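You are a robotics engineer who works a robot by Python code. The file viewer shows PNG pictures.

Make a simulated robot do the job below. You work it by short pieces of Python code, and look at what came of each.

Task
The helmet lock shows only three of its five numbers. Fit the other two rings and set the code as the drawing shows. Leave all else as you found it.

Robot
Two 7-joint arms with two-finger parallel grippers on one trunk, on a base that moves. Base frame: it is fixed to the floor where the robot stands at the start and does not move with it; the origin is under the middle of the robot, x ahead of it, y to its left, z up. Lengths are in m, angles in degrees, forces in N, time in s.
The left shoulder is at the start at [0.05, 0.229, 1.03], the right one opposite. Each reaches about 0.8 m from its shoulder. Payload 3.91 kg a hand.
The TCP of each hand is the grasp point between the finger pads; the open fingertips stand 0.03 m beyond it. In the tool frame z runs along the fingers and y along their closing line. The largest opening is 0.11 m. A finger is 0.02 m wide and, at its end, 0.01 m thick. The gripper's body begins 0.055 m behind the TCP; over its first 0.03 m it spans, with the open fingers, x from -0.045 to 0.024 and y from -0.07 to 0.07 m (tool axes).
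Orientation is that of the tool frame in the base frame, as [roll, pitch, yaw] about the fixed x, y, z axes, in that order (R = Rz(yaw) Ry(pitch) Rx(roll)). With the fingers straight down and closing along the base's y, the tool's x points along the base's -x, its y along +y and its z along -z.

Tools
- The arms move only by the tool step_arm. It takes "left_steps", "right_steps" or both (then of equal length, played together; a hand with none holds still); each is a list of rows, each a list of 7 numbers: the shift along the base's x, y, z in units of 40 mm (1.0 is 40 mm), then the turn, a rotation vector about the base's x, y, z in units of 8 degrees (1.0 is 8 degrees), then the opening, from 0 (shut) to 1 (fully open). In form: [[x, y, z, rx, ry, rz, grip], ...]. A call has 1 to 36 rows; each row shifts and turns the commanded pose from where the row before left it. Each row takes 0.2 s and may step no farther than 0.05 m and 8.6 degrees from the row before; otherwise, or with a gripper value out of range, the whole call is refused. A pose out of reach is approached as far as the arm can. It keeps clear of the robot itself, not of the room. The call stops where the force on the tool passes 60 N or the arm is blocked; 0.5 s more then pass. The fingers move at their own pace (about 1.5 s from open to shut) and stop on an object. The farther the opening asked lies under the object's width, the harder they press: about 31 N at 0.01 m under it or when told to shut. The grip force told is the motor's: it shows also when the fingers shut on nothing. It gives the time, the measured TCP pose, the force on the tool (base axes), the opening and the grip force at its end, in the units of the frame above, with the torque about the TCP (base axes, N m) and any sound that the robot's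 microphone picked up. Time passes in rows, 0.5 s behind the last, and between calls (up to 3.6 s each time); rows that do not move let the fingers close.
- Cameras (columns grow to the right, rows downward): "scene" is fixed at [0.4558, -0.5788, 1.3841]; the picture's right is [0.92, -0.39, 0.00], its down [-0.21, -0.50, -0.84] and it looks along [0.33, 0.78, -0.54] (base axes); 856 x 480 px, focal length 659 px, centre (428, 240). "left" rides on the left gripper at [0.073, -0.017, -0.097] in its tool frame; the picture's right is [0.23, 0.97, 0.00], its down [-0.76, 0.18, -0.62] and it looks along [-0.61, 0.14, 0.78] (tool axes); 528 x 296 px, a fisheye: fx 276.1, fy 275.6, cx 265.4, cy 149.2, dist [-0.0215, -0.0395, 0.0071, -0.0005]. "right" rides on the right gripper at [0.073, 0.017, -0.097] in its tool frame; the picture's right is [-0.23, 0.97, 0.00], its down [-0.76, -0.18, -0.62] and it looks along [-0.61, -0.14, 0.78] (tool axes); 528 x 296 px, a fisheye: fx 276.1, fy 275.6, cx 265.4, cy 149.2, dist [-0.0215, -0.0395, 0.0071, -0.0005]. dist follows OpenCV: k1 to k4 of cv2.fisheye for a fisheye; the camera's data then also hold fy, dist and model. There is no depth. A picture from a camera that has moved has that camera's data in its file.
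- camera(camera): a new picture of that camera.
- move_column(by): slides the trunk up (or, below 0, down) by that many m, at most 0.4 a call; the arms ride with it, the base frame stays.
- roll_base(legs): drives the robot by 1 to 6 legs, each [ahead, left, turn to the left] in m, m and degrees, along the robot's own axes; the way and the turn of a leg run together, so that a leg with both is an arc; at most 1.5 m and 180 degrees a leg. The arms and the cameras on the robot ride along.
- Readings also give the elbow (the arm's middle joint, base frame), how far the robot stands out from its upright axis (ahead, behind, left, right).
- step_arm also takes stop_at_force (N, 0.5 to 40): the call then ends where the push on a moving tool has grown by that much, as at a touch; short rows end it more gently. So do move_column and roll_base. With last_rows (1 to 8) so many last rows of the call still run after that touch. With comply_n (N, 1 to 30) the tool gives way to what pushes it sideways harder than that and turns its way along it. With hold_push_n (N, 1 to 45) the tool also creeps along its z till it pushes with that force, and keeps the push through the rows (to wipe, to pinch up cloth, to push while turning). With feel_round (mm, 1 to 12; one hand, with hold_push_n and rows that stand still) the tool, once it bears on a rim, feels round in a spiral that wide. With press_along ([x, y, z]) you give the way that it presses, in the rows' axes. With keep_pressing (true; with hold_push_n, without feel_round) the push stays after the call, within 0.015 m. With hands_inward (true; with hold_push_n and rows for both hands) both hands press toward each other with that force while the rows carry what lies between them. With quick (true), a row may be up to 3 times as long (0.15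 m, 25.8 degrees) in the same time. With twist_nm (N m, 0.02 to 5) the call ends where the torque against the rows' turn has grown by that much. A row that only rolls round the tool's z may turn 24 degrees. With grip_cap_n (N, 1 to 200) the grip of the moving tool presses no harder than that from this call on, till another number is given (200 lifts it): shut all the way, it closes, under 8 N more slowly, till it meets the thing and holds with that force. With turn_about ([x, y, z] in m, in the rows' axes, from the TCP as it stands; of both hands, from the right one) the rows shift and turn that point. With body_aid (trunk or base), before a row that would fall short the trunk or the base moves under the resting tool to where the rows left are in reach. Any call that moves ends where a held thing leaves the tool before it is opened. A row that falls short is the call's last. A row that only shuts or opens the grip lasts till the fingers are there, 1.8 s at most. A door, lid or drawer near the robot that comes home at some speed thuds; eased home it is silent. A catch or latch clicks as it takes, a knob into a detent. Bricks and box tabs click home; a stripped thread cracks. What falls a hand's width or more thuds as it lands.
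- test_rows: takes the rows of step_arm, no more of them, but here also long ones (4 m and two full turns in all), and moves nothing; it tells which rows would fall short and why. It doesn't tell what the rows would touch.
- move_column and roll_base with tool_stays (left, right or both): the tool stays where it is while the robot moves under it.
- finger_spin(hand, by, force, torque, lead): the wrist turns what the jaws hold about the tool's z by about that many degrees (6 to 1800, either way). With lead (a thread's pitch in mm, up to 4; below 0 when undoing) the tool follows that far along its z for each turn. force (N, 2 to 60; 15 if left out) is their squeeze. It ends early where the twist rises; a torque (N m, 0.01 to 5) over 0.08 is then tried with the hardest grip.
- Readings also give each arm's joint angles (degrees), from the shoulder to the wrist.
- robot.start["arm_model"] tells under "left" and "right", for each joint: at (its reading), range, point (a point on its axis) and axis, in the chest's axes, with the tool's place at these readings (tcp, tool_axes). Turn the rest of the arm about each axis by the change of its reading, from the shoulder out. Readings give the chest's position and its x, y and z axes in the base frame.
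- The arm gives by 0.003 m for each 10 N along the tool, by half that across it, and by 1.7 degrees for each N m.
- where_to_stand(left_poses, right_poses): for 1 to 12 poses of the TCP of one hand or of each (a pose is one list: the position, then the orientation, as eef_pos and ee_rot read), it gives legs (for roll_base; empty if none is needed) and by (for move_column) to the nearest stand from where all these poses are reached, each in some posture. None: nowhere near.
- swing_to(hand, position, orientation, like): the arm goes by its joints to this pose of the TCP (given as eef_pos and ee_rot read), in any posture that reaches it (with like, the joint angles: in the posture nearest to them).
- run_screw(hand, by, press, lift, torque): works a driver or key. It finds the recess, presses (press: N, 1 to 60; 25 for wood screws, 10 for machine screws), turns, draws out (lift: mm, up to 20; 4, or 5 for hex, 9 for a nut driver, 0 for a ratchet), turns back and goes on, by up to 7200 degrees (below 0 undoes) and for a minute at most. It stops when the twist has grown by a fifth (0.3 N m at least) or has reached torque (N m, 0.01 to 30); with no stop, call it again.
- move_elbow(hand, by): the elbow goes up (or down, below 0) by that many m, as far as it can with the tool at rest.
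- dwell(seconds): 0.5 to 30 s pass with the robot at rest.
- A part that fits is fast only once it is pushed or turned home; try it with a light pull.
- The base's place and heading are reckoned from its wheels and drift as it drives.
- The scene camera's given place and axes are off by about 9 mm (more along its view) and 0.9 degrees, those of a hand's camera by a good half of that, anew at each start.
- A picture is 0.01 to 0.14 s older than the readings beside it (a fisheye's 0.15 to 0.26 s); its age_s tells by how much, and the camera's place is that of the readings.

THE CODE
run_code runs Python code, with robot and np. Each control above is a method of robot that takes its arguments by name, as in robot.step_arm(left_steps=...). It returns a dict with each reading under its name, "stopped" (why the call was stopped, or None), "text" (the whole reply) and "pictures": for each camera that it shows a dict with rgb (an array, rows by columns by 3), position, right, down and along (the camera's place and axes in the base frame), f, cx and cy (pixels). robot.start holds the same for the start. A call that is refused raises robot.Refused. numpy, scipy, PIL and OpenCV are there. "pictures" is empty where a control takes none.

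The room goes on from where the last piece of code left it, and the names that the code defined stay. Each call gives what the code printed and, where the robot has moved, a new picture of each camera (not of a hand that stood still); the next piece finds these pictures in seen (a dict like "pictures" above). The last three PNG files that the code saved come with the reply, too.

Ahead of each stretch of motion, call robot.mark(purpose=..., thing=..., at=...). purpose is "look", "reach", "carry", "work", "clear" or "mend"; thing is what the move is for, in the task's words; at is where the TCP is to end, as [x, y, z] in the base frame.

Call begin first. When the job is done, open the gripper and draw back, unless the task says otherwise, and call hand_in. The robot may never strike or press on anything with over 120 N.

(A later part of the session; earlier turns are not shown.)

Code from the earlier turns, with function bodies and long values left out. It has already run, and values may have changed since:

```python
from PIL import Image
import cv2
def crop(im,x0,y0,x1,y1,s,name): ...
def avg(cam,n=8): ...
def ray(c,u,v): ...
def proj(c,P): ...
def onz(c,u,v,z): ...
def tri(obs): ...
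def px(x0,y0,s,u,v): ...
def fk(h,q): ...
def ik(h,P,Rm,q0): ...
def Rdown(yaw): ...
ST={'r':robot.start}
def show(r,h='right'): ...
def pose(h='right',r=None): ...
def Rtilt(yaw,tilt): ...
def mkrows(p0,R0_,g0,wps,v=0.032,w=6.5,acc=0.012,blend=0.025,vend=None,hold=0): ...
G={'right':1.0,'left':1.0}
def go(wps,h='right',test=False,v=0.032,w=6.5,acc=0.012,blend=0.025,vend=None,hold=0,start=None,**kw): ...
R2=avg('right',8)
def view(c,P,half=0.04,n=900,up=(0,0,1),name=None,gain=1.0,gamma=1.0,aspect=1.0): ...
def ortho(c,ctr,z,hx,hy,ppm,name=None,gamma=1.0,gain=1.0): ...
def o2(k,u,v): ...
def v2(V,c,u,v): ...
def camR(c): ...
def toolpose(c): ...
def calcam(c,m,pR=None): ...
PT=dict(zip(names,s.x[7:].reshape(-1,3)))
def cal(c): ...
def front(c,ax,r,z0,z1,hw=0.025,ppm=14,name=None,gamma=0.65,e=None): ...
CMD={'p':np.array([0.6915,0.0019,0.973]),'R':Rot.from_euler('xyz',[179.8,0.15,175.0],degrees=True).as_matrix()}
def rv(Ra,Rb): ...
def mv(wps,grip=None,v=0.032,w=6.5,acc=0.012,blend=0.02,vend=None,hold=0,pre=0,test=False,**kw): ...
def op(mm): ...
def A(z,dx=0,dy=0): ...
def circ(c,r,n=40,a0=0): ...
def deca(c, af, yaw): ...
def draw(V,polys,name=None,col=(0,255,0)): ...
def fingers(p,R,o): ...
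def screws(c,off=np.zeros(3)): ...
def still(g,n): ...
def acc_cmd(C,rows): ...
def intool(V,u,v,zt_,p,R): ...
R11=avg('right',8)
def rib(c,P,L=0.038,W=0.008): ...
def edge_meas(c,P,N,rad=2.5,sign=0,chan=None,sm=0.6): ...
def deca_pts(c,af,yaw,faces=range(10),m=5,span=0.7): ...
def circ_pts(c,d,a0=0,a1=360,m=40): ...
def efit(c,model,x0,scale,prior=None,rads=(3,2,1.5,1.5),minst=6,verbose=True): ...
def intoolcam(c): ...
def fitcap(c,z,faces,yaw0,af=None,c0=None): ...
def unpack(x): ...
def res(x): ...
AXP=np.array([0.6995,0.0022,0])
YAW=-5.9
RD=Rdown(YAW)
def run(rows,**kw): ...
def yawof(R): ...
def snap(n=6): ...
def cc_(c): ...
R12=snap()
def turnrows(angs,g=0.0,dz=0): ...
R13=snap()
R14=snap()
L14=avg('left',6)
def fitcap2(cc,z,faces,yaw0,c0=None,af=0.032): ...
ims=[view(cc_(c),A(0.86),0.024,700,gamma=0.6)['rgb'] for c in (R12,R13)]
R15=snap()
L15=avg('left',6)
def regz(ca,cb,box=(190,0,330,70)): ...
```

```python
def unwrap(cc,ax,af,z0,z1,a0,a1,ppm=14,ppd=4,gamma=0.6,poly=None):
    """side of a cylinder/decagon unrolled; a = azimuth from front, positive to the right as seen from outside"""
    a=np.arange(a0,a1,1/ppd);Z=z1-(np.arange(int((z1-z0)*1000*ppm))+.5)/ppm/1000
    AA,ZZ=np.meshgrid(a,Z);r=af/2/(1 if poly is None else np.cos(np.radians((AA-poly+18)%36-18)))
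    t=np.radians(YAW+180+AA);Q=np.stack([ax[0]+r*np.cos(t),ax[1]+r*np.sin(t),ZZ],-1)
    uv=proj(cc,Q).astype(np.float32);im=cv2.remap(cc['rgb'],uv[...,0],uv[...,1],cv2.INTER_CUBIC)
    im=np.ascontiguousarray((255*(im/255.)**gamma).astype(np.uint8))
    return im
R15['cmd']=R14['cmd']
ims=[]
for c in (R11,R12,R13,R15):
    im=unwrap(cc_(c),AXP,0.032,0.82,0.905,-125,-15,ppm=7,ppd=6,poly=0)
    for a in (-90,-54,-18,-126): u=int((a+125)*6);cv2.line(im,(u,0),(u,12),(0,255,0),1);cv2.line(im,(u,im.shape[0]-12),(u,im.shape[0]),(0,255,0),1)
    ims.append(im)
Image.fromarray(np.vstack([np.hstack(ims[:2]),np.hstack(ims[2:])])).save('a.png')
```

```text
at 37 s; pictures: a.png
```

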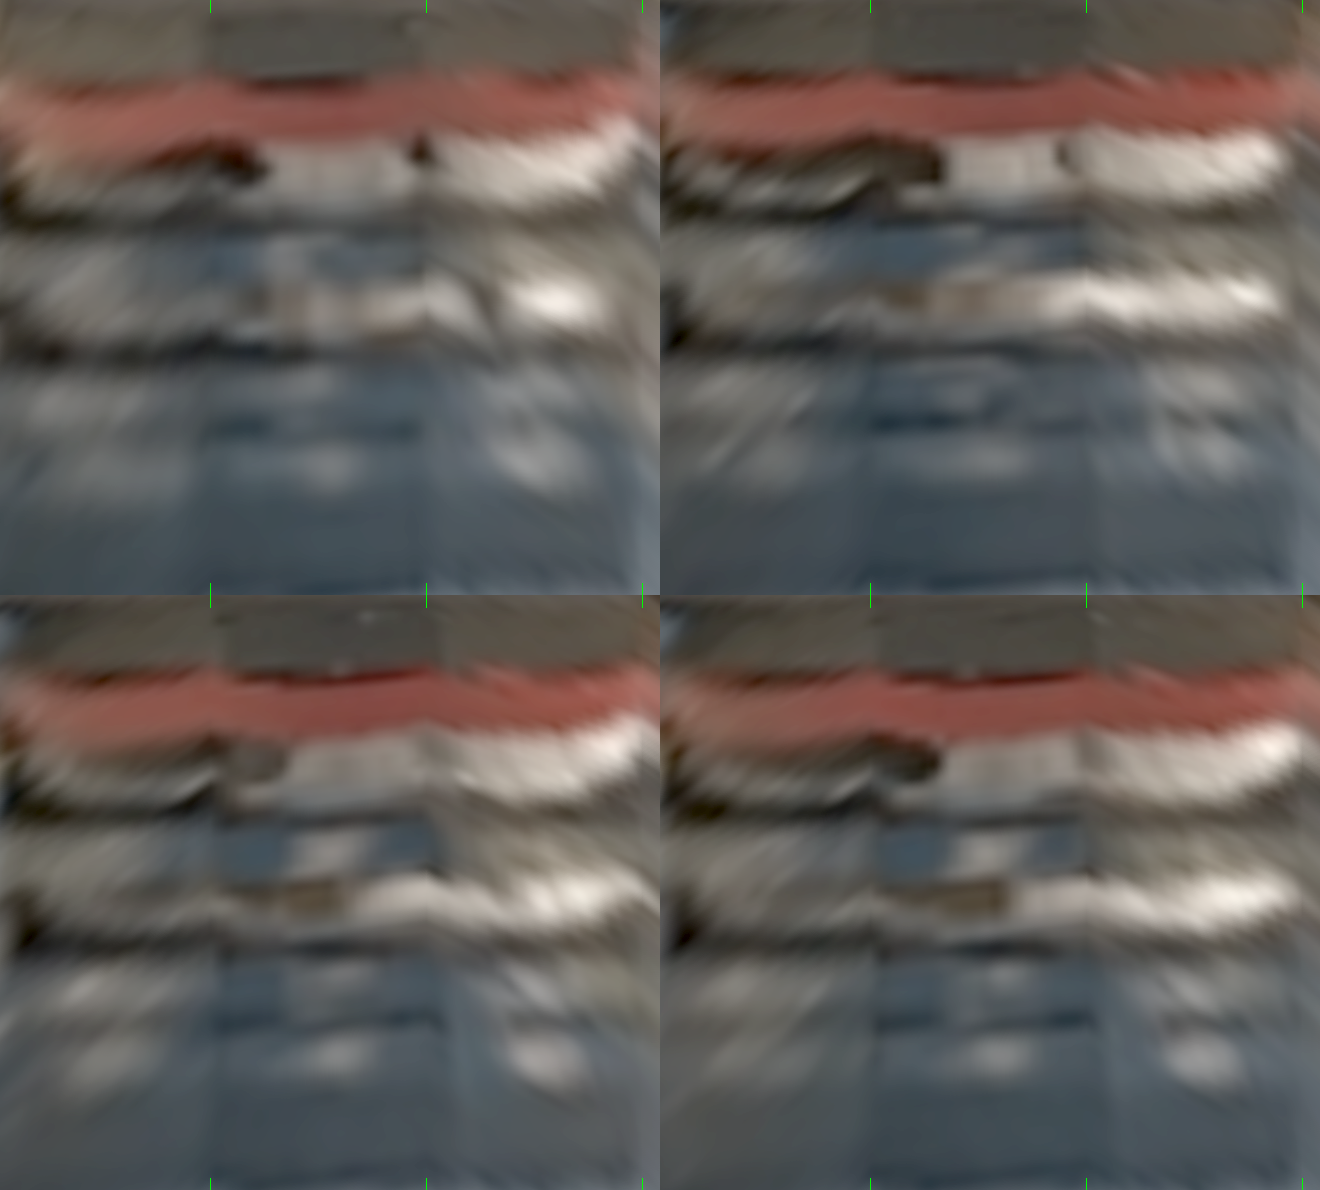

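```python
r=run([[0,0,0.0023/0.04,0,0,0.4/8,0.0]]*3+still(0.0,1))
r=run(turnrows([0.7]*12+[1,1.5,2,2])+still(0.0,2),twist_nm=0.6)
R16=snap()
view(cal(R16),A(0.90),0.03,1000,name='a.png',gamma=0.6);
```

```text
t 37.9 stop: None | pos [0.6989, 0.0011, 0.9252] rot [-180.0, 0.1, 122.8] F [0.3, -0.4, 0.0] M [-0.02, 0.02, -0.04] open 0.0315 gf 30.5
    right joints allow a turn about the tool's z of: [240.0, -130.0]
   cmd [0.6995 0.0022 0.9264] yaw -51.3 read-cmd mm [-0.6 -1.1 -1.2] [-0.08 -0.05 -0.  ]
t 39.7 stop: stopped in row 5 (right hand): the torque grew by the amount asked; the commanded pose is now the measured one | pos [0.6982, -0.0004, 0.9257] rot [-179.9, -0.1, 124.4] F [0.6, -0.1, -1.0] M [0.0, 0.03, -0.34] open 0.0315 gf 30.7
    right joints allow a turn about the tool's z of: [240.0, -130.0]
    stopped in row 5 (right hand): the torque grew by the amount asked; the commanded pose is now the measured one
   cmd [0.6995 0.0022 0.9264] yaw -36.4 read-cmd mm [-1.3 -2.6 -0.7] [  0.01   0.14 -13.3 ]
at 40 s; pictures: scene, left, a.png
```

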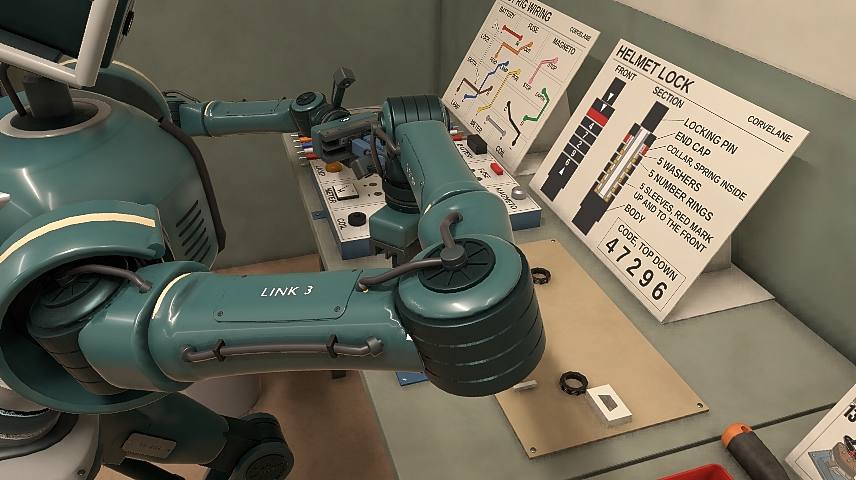

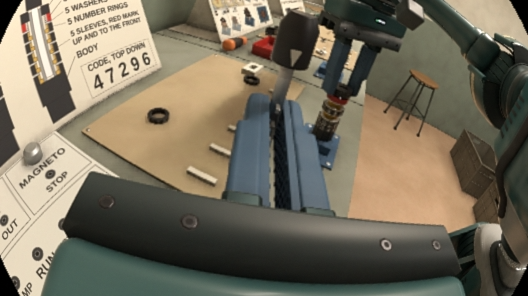

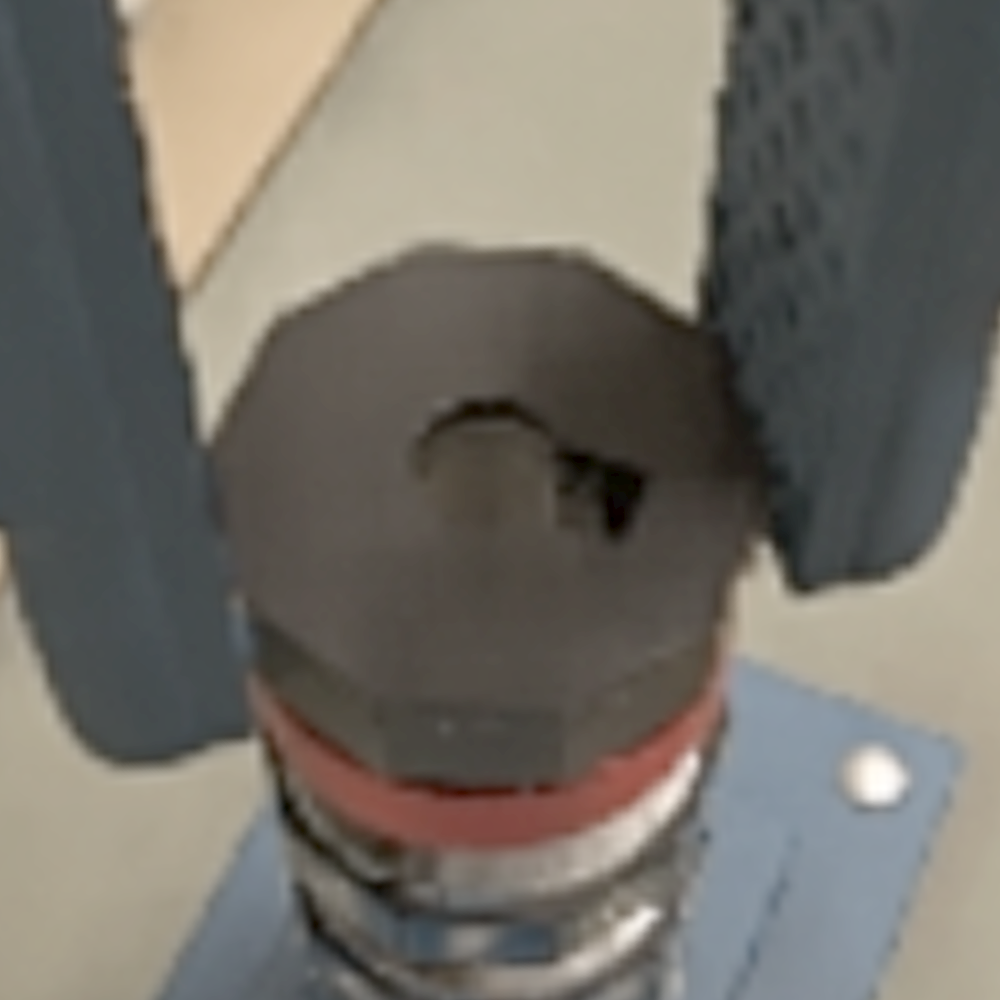

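```python
CMD['R']=Rdown(YAW-49.6)
r=run(turnrows([-1.5,-1.5,-1.2,-1,-.8,-.8,-.8,-.8,-.8,-.8,-1,-1.5,-2,-2.5,-2.5,-2])+still(0.0,2),twist_nm=0.7)
R17=snap()
view(cal(R17),A(0.90),0.03,1000,name='a.png',gamma=0.6);
```

```text
t 45.4 stop: None | pos [0.6979, -0.0002, 0.9257] rot [-179.8, 0.1, 103.9] F [0.0, 0.0, 0.1] M [-0.02, -0.01, 0.41] open 0.0328 gf 31.2
    right joints allow a turn about the tool's z of: [220.0, -150.0]
   cmd [0.6995 0.0022 0.9264] yaw -71.1 read-cmd mm [-1.6 -2.4 -0.7] [-0.14  0.17  0.9 ]
at 45 s; pictures: scene, right, a.png
```

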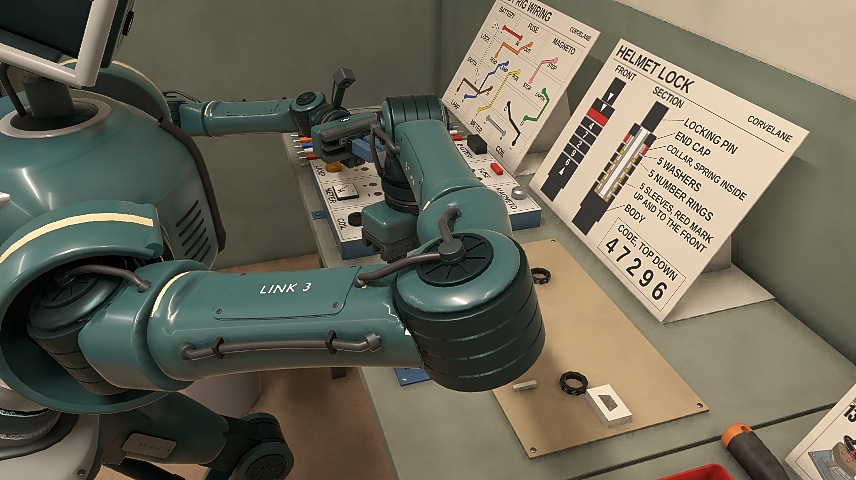

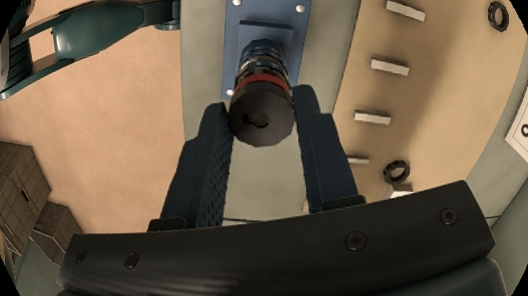

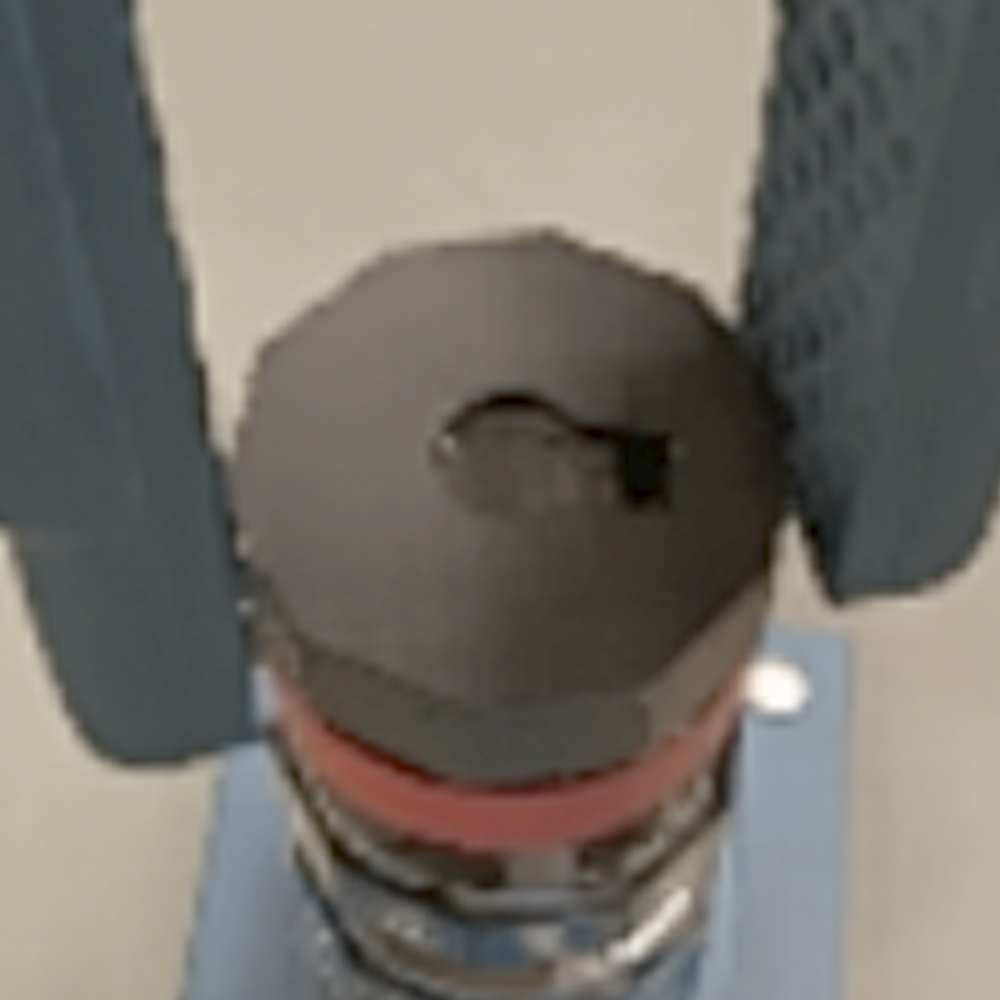

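```python
R17['cmd']=(A(0.9264),Rdown(YAW-70.2));R16['cmd']=(A(0.9264),Rdown(YAW-49.7))
ims=[]
for c,f in ((R16,[-3,-2,-1,0]),(R17,[-4,-3,-2,-1])):
    x=fitcap2(cc_(c),0.9043,f,YAW);print(x,x[2]-YAW,'hand',yawof(toolpose(c)[1])-YAW,toolpose(c)[0])
    sc=screws(cc_(c));print({k:((v-PT[k])[:2]*1000).round(1).tolist() for k,v in sc.items()})
    im=unwrap(cc_(c),AXP,0.032,0.82,0.905,-125,-15,ppm=7,ppd=6,poly=0)
    for a in (-90,-54,-18,-126): u=int((a+125)*6);cv2.line(im,(u,0),(u,12),(0,255,0),1);cv2.line(im,(u,im.shape[0]-12),(u,im.shape[0]),(0,255,0),1)
    ims.append(im)
Image.fromarray(np.hstack(ims)).save('a.png')
ortho(cc_(R17),AXP,0.9043,0.02,0.02,24,gamma=0.5,name='b.png');
a=front(cal(R2),[0.7003,0.0016],0.016,0.875,0.91,hw=0.02,ppm=32,gamma=0.45,name='c.png')
```

```text
used 20 / 20 med|r| 0.1
[ 0.6995  0.0023 -2.3584] 3.541598221095147 hand -49.690550959850675 [0.7006 0.0019 0.9255]
{'bl': [-0.1, 0.1], 'fr': [-0.5, -0.0]}
  used 17 / 20 med|r| 0.11
[ 0.6996  0.0013 -8.7806] -2.8806478063625978 hand -70.1107898280474 [0.6989 0.0029 0.9269]
{'bl': [0.5, 0.2]}
at 45 s; pictures: a.png, b.png, c.png
```

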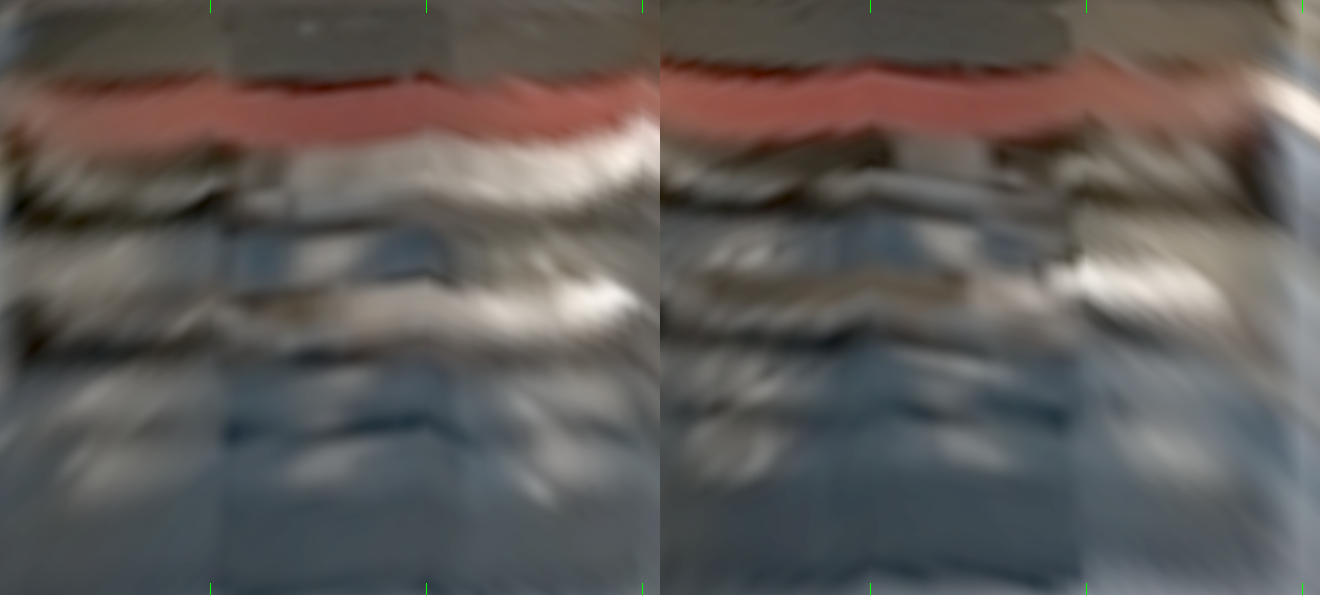

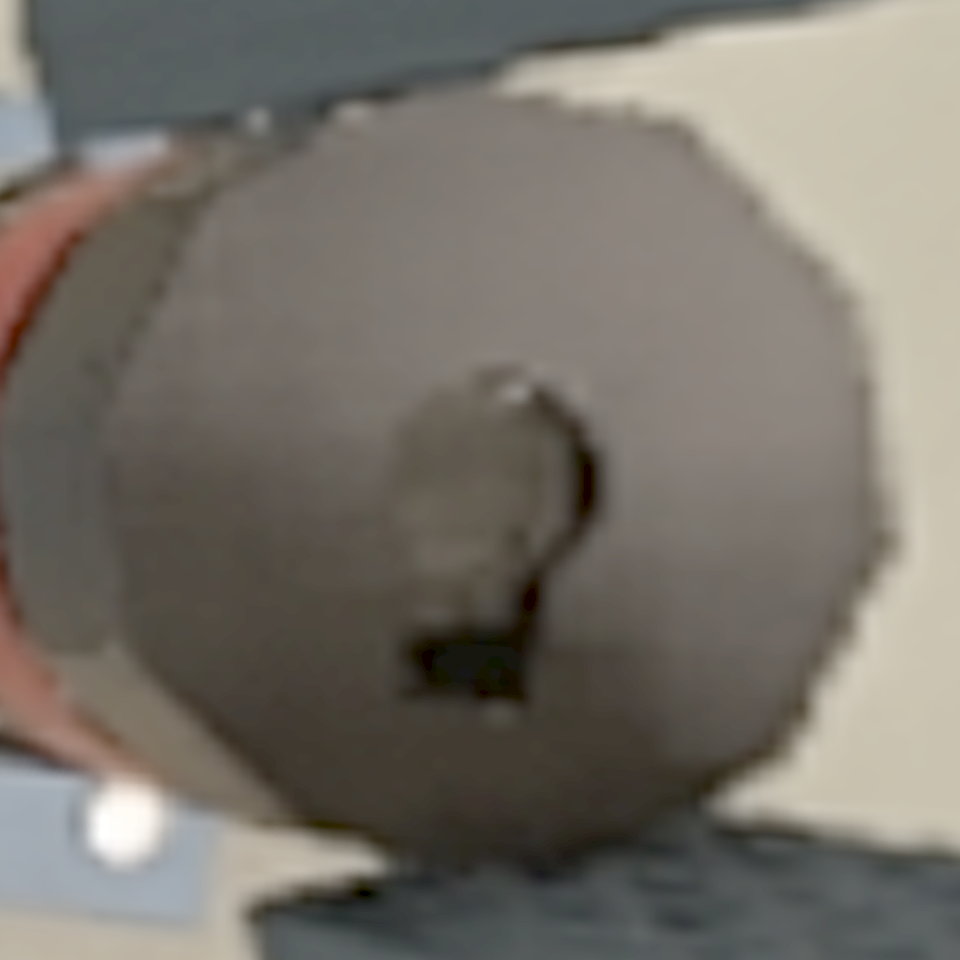

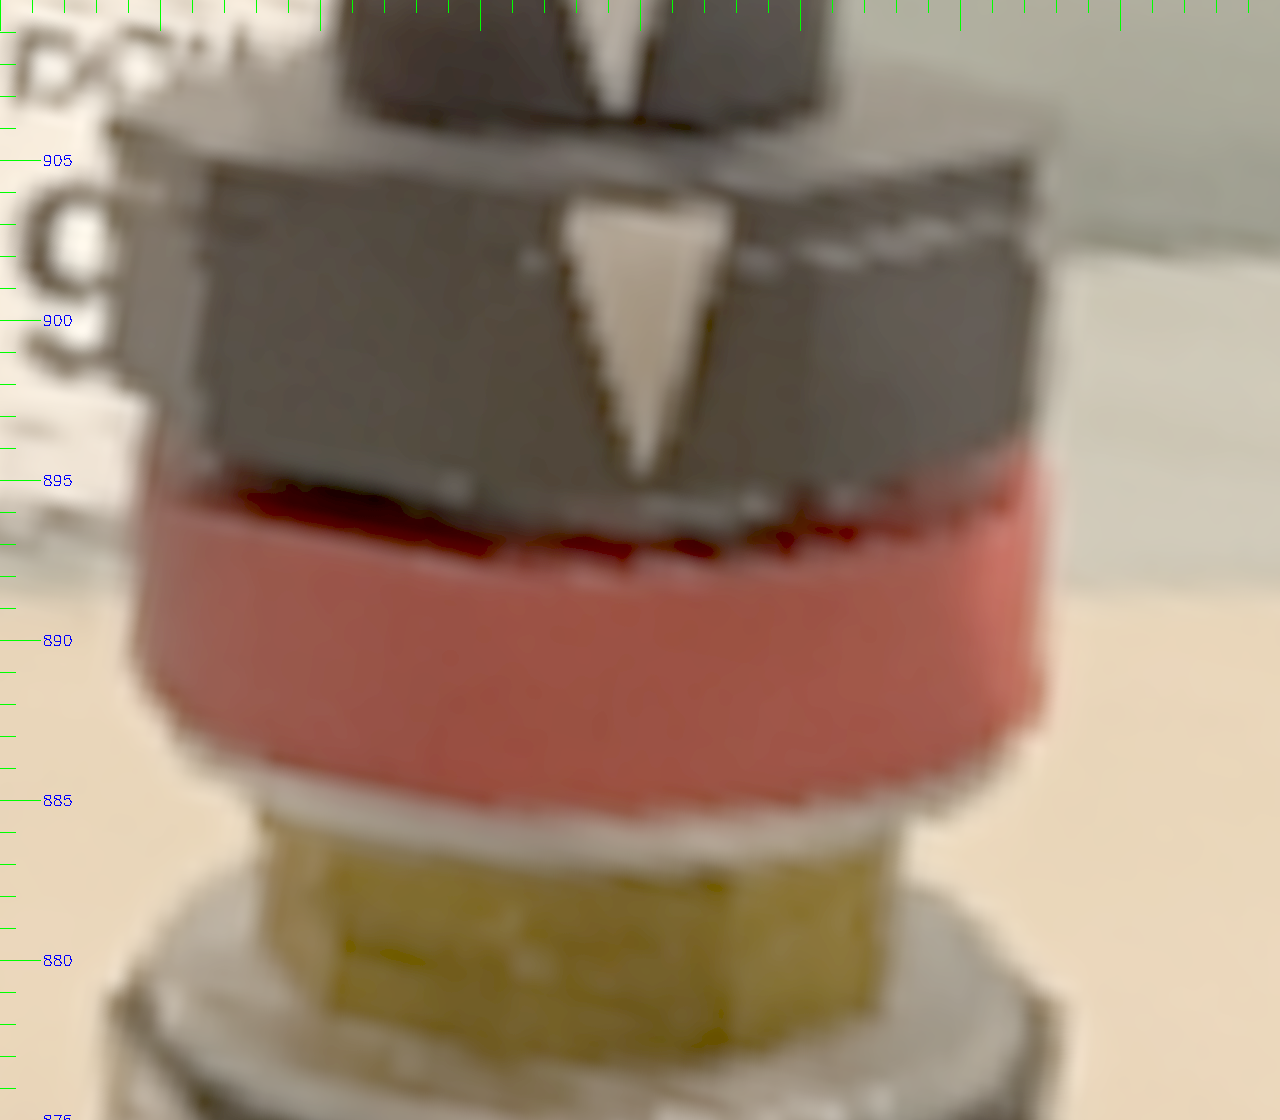

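```python
rows=turnrows([1.0],op(36))+turnrows([3,4.5,4.5,1.6],op(36))+still(0.0,4)+turnrows([1.3,1.2])
r=run(rows)
R18=snap()
r=run([[0,0,0.001/0.04,0,0,0,0.0]]*5+still(0.0,2),stop_at_force=14)
R19=snap();L19=avg('left',6)
view(cal(R19),A(0.90),0.03,1000,name='a.png',gamma=0.6);crop(L19['rgb'],300,40,380,160,9,'b.png')
```

```text
t 48.4 stop: None | pos [0.7002, 0.0011, 0.9257] rot [-179.8, -0.1, 120.6] F [0.5, 0.8, -0.7] M [0.0, 0.05, -0.01] open 0.0314 gf 31.3
    right joints allow a turn about the tool's z of: [240.0, -130.0]
   cmd [0.6995 0.0022 0.9264] yaw -54.0 read-cmd mm [ 0.7 -1.1 -0.7] [-0.01  0.22  0.5 ]
t 49.9 stop: None | pos [0.6998, 0.0011, 0.9308] rot [-179.8, 0.1, 120.4] F [-0.6, 0.2, -2.4] M [0.04, -0.01, 0.0] open 0.0314 gf 30.8
    right joints allow a turn about the tool's z of: [240.0, -130.0]
   cmd [0.6995 0.0022 0.9314] yaw -54.0 read-cmd mm [ 0.3 -1.1 -0.6] [-0.19  0.12  0.3 ]
at 50 s; pictures: scene, right, a.png, b.png
```

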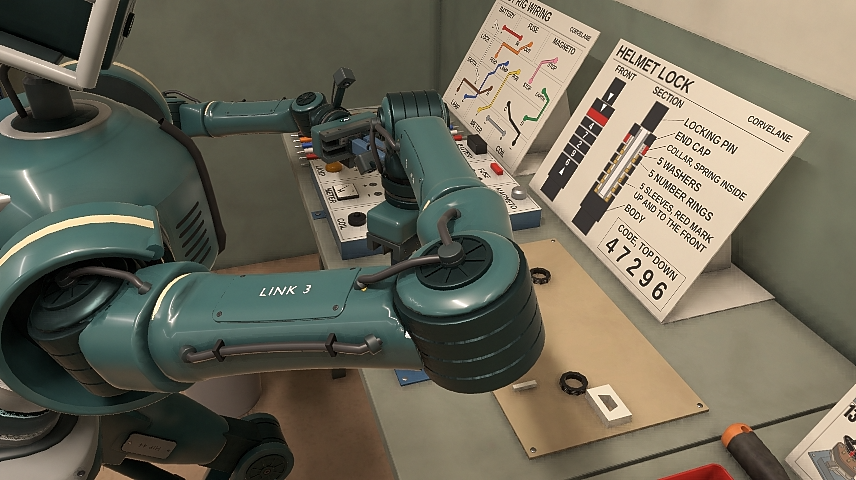

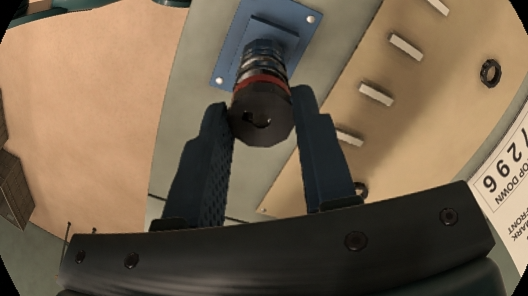

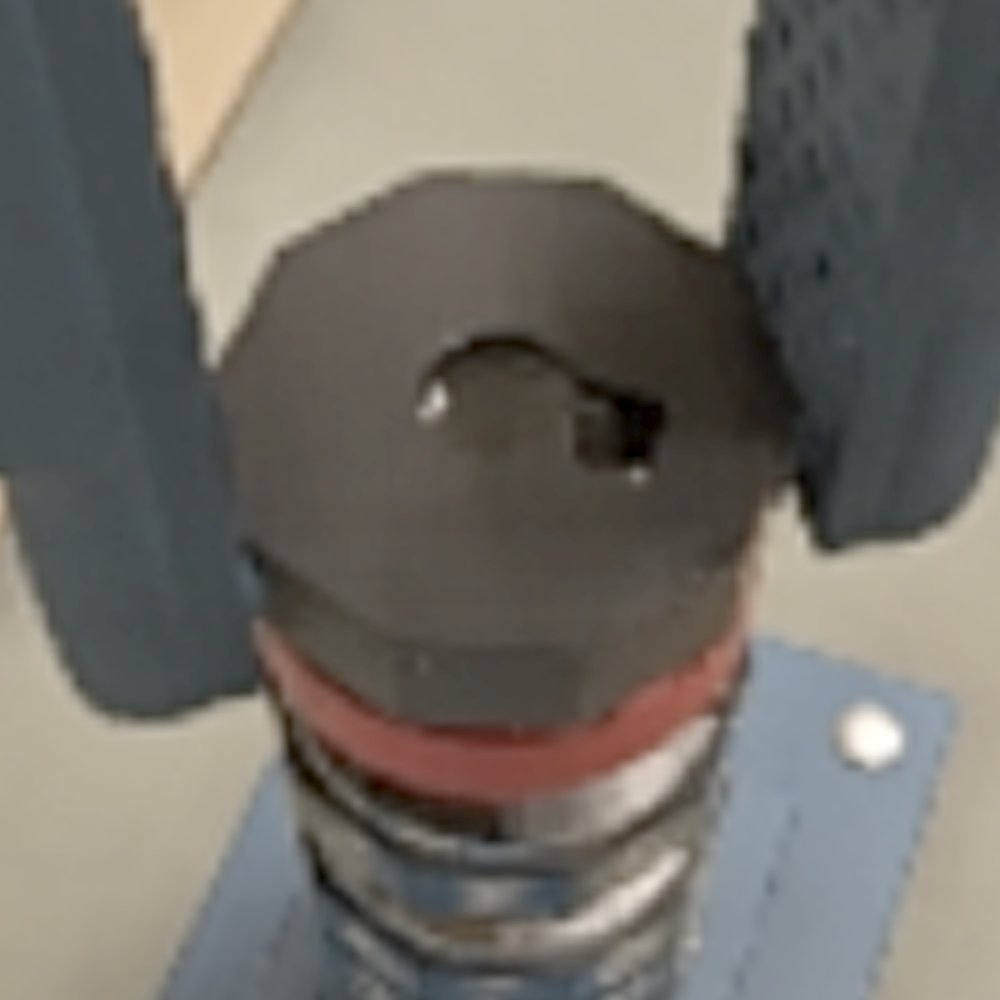

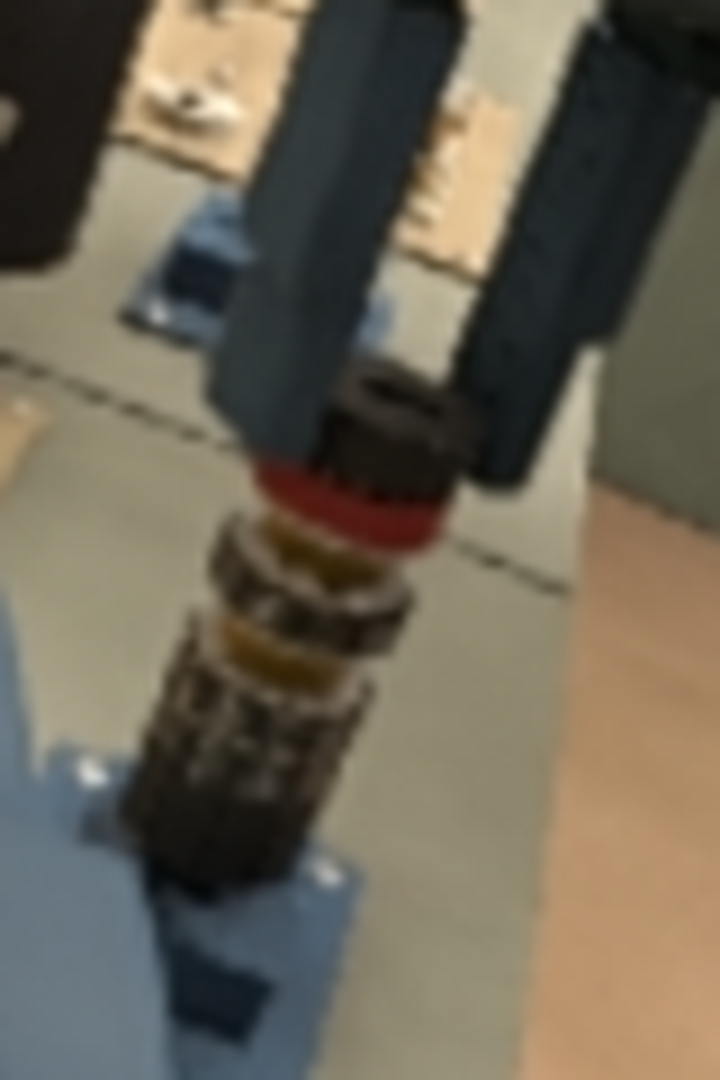

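```python
r=run([[0,0,-0.0017/0.04,0,0,0.5/8,0.0]]*3+turnrows([1.2,1.0,0.7,0.4])+still(0.0,2))
```

```text
t 51.8 stop: None | pos [0.6996, 0.0011, 0.927] rot [-180.0, -0.2, 124.4] F [-0.6, 0.1, -0.3] M [0.01, 0.0, -0.61] open 0.0314 gf 31.1
    right joints allow a turn about the tool's z of: [240.0, -130.0]
   cmd [0.6995 0.0022 0.9263] yaw -49.2 read-cmd mm [ 0.1 -1.1  0.7] [ 0.16  0.11 -0.5 ]
at 52 s; pictures: scene, right
```

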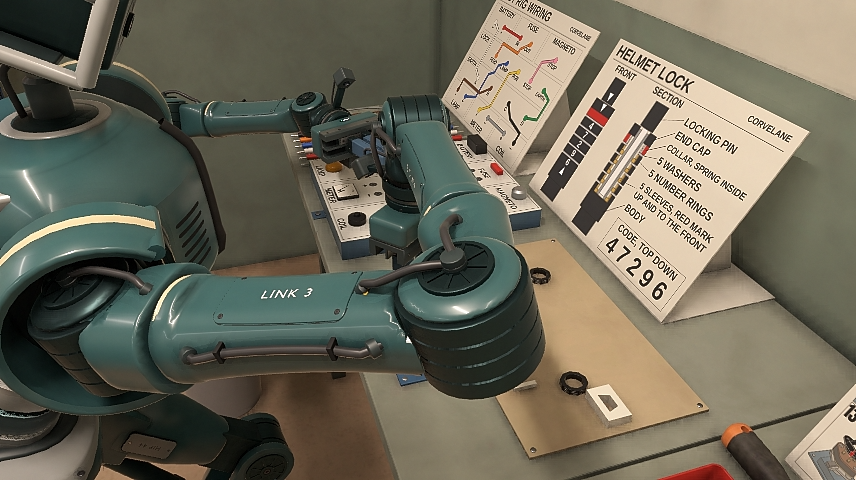

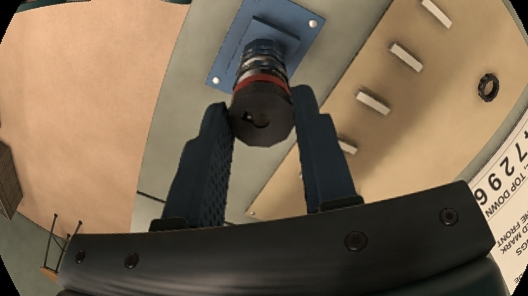

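```python
R20=snap()
r=run([[0,0,0.001/0.04,0,0,-0.1/8,0.0]]*2+[[0,0,0.001/0.04,0,0,0,0.0]]*4+still(0.0,3),stop_at_force=20)
R21=snap();L21=avg('left',6)
view(cal(R21),A(0.90),0.03,1000,name='a.png',gamma=0.6);crop(L21['rgb'],300,40,380,160,9,'b.png')
```

```text
t 53.8 stop: None | pos [0.6988, 0.0025, 0.932] rot [-180.0, -0.3, 125.4] F [-0.2, -0.2, -0.2] M [0.0, -0.04, 0.03] open 0.0314 gf 30.7
    right joints allow a turn about the tool's z of: [240.0, -130.0]
    heard: pop
   cmd [0.6995 0.0022 0.9323] yaw -49.4 read-cmd mm [-0.7  0.3 -0.3] [0.25 0.17 0.7 ]
at 54 s; pictures: scene, right, a.png, b.png
```

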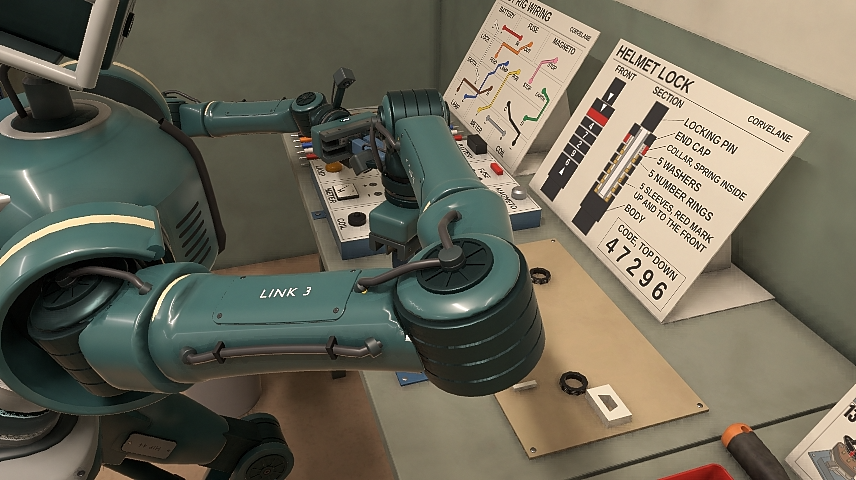

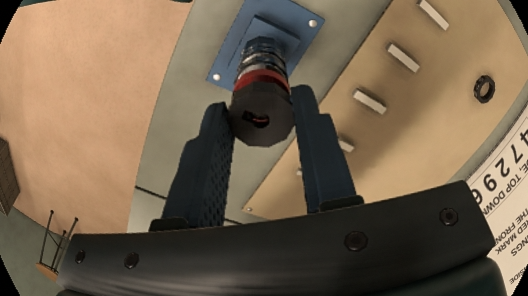

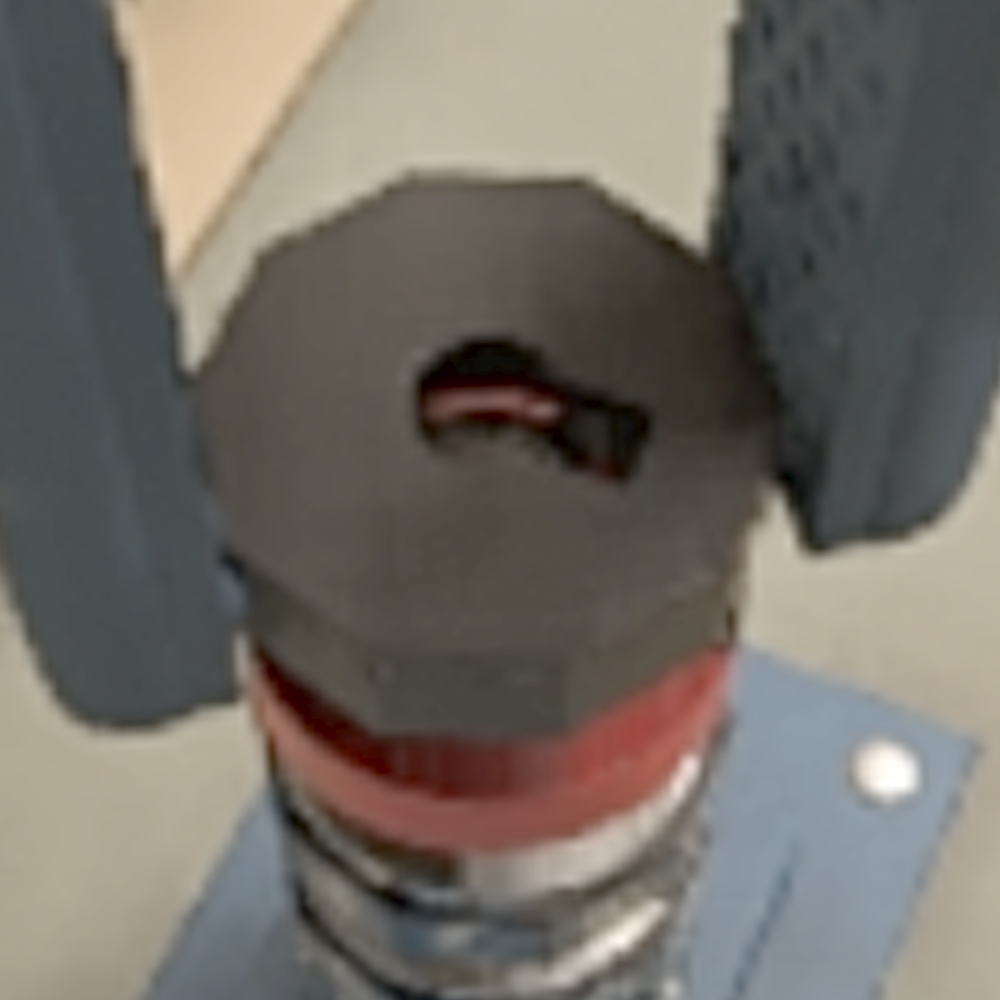

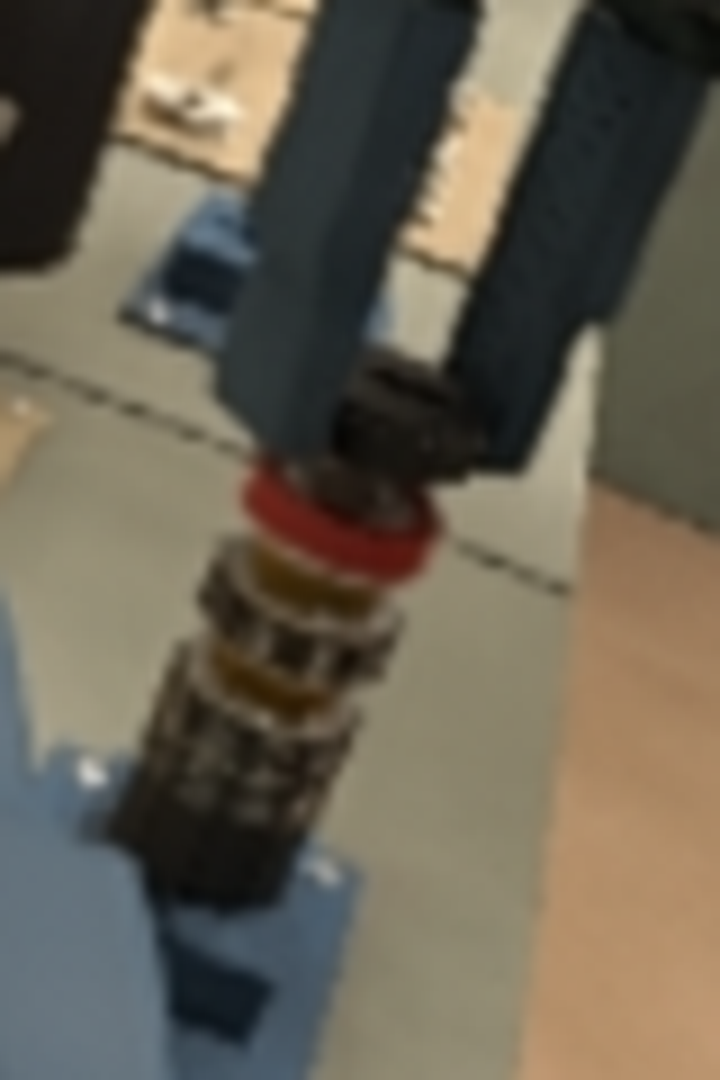

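```python
CAPR=CMD['R'].copy()
PL={'cap':(0.215,-0.015),'collar':(0.16,-0.04),'ring4':(0.16,0.025)}
robot.mark(purpose='carry',thing='end cap',at=list(A(0.8355,*PL['cap'])))
def path(*segs):
    """segs: (wps,dict) chained; returns rows"""
    C={'p':CMD['p'].copy(),'R':CMD['R'].copy()};rows=[];g=G['right']
    for sg in segs:
        if isinstance(sg,tuple):
            wps,kw=sg;kw=dict(kw);g=kw.pop('grip',g);rr=mkrows(C['p'],C['R'],g,wps,**kw)
        else: rr=sg
        acc_cmd(C,rr);rows+=rr;g=rows[-1][6]
    return rows
rows=path(([(A(0.944),None,None)],dict(v=0.005,acc=0.004,vend=0.02)),
          ([(A(0.962),None,None),(A(0.94,0.12,-0.008),None,None),(A(0.875,*PL['cap']),None,None),(A(0.843,*PL['cap']),None,None)],dict(vend=0.008,blend=0.03)),
          ([(A(0.8355,*PL['cap']),None,None)],dict(v=0.002,acc=0.004,hold=3)))
print(len(rows));r=run(rows)
R22=snap();view(cc_(R22),A(0.81,*PL['cap']),0.04,900,name='a.png',gamma=0.7);
```

```text
22
t 58.3 stop: None | pos [0.9108, -0.0361, 0.8352] rot [180.0, 0.0, 124.9] F [0.0, -0.4, 0.3] M [-0.01, 0.01, 0.01] open 0.0314 gf 30.8
    right joints allow a turn about the tool's z of: [260.0, -80.0]
   cmd [ 0.9118 -0.0348  0.8355] yaw -49.4 read-cmd mm [-1.  -1.3 -0.3] [ 0.  -0.   0.2]
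at 58 s; pictures: scene, right, left, a.png
```

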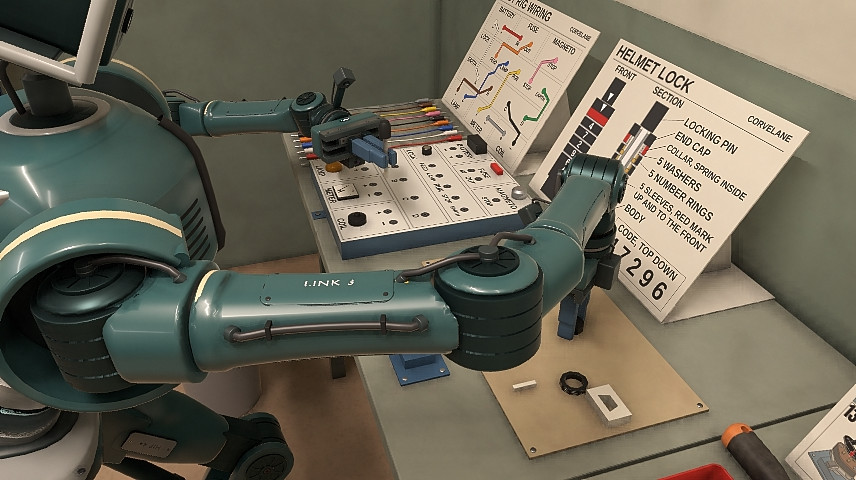

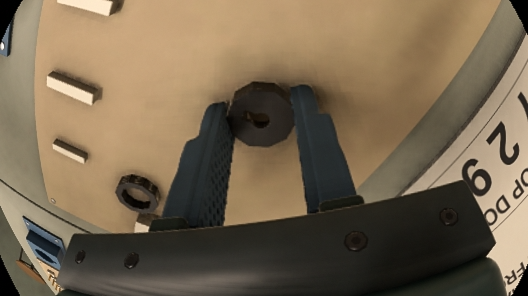

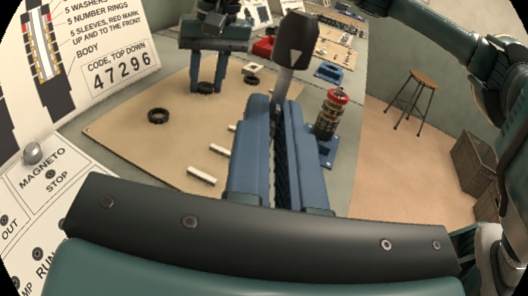

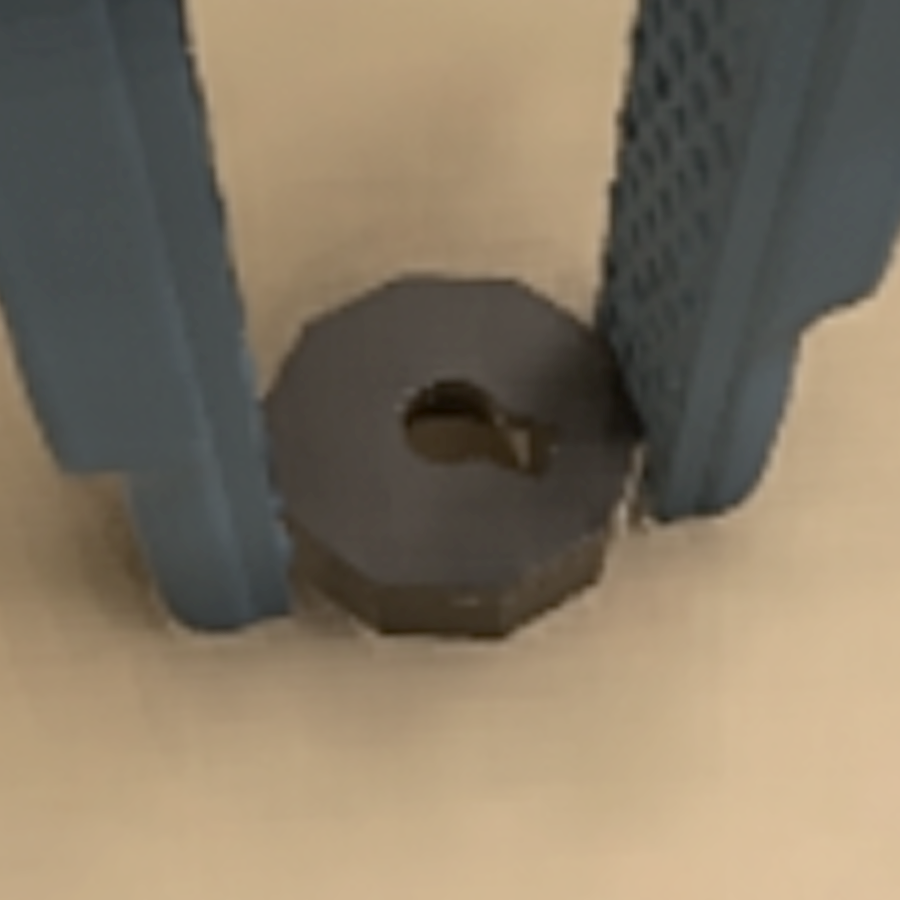

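```python
r=run([[0,0,-0.001/0.04,0,0,0,0.0]]+still(0.0,3));print(r['text'])
```

```text
t 59.2 stop: None | pos [0.9108, -0.0362, 0.8352] rot [180.0, 0.0, 124.9] F [-0.4, -0.9, 2.1] M [-0.02, 0.04, 0.02] open 0.0314 gf 31.1
    right joints allow a turn about the tool's z of: [260.0, -80.0]
   cmd [ 0.9118 -0.0348  0.8345] yaw -49.4 read-cmd mm [-1.  -1.4  0.7] [ 0.  -0.   0.2]
clock: 59.2
left_eef_pos: [0.7486, 0.2624, 0.9629]
left_ee_rot: [-127.1, -89.8, -127.8]
left_force: [0.0, 0.3, -0.4]
left_mean force: [0.06, -0.16, -0.15]
left_moment: [-0.01, 0.02, 0.04]
left_opening: 0.0055
left_gripper_force: 18.5
left_joint angles: [29.0, 64.5, -33.3, 121.5, 144.5, -33.4, 108.4]
left_elbow: [0.4712, 0.6356, 0.9164]
right_eef_pos: [0.9108, -0.0362, 0.8352]
right_ee_rot: [180.0, 0.0, 124.9]
right_force: [-0.4, -0.9, 2.1]
right_mean force: [0.21, 0.29, 2.72]
right_moment: [-0.02, 0.04, 0.02]
right_opening: 0.0314
right_gripper_force: 31.1
right_joint angles: [93.2, 26.6, -97.7, 68.3, -85.0, 85.2, -83.4]
right_elbow: [0.6698, -0.2195, 1.0484]
right joints allow a turn about the tool's z of: [260.0, -80.0]
trunk travel left (down, up): [-0.253, 0.25]
robot x, y, heading: [0.3358, 0.1301, 0.0]
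stands out: [0.633, 0.295, 0.577, 0.417]
chest position: [0.3369, 0.1307, 1.0353]
chest axes: [[1.0, 0.0029, 0.0002], [-0.0029, 1.0, -0.0001], [-0.0002, 0.0001, 1.0]]
at 59 s; pictures: scene
```

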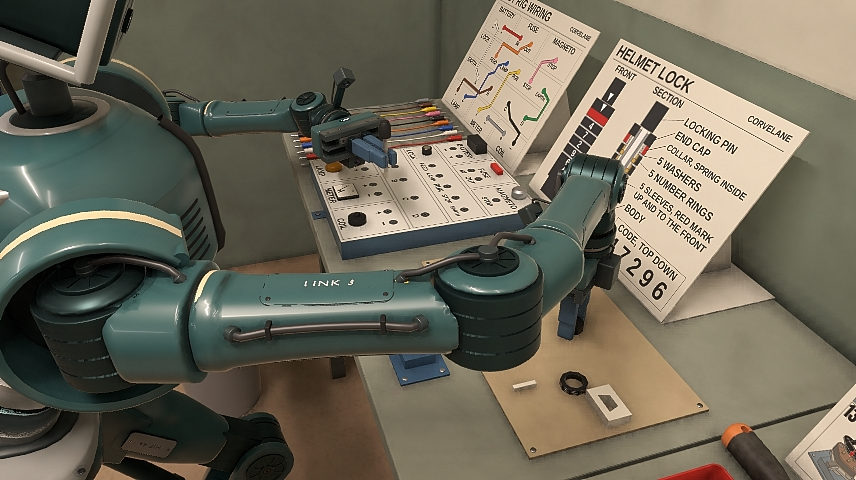

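```python
def show(r,h='right'):
    ST['r']=r
    print('t',r.get('clock'),'stop:',r['stopped'],'| pos',r[h+'_eef_pos'],'rot',r[h+'_ee_rot'],'F',r[h+'_force'],'meanF',r.get(h+'_mean force'),'M',r[h+'_moment'],'open',r[h+'_opening'],'gf',r[h+'_gripper_force'])
    for l in r['text'].split('\n'):
        if not (l.startswith('left') or l.startswith('right') or l.startswith(('clock','trunk','robot x','stands','chest'))): print('   ',l)
CAPGRAB=(A(0.8356,*PL['cap']),CAPR)
robot.mark(purpose='clear',thing='end cap',at=list(A(0.86,*PL['cap'])))
def dz(mm,g,n=1): return [[0,0,mm/40./n,0,0,0,g]]*n
robot.mark(purpose='reach',thing='collar',at=list(A(0.9165)))
rows=path(dz(1.0,op(42))+still(op(42),2),
          ([(A(0.885,*PL['cap']),None,None),(A(0.955,0.09,-0.005),Rdown(YAW-15),None),(A(0.962),RD,None),(A(0.932),None,None)],dict(vend=0.01,blend=0.03)),
          ([(A(0.9165),None,None)],dict(v=0.006,acc=0.008,vend=0.003,hold=2)))
print(len(rows));r=run(rows)
R23=snap();V=view(cc_(R23),A(0.893),0.025,1100,name='a.png',gamma=0.7)
view(cc_(R22),A(0.808,0.163,-0.111),0.025,1000,name='b.png',gamma=0.55);
```

```text
22
t 63.7 stop: None | pos [0.699, 0.0008, 0.9166] rot [-179.9, 0.1, 174.2] F [0.8, 0.6, -0.2] meanF [-0.55, 0.5, 0.15] M [0.02, 0.0, -0.02] open 0.0427 gf 0.1
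   cmd [0.6995 0.0022 0.9165] yaw -0.0 read-cmd mm [-0.5 -1.4  0.1] [-0.11 -0.09  0.1 ]
at 64 s; pictures: scene, right, left, a.png, b.png
```

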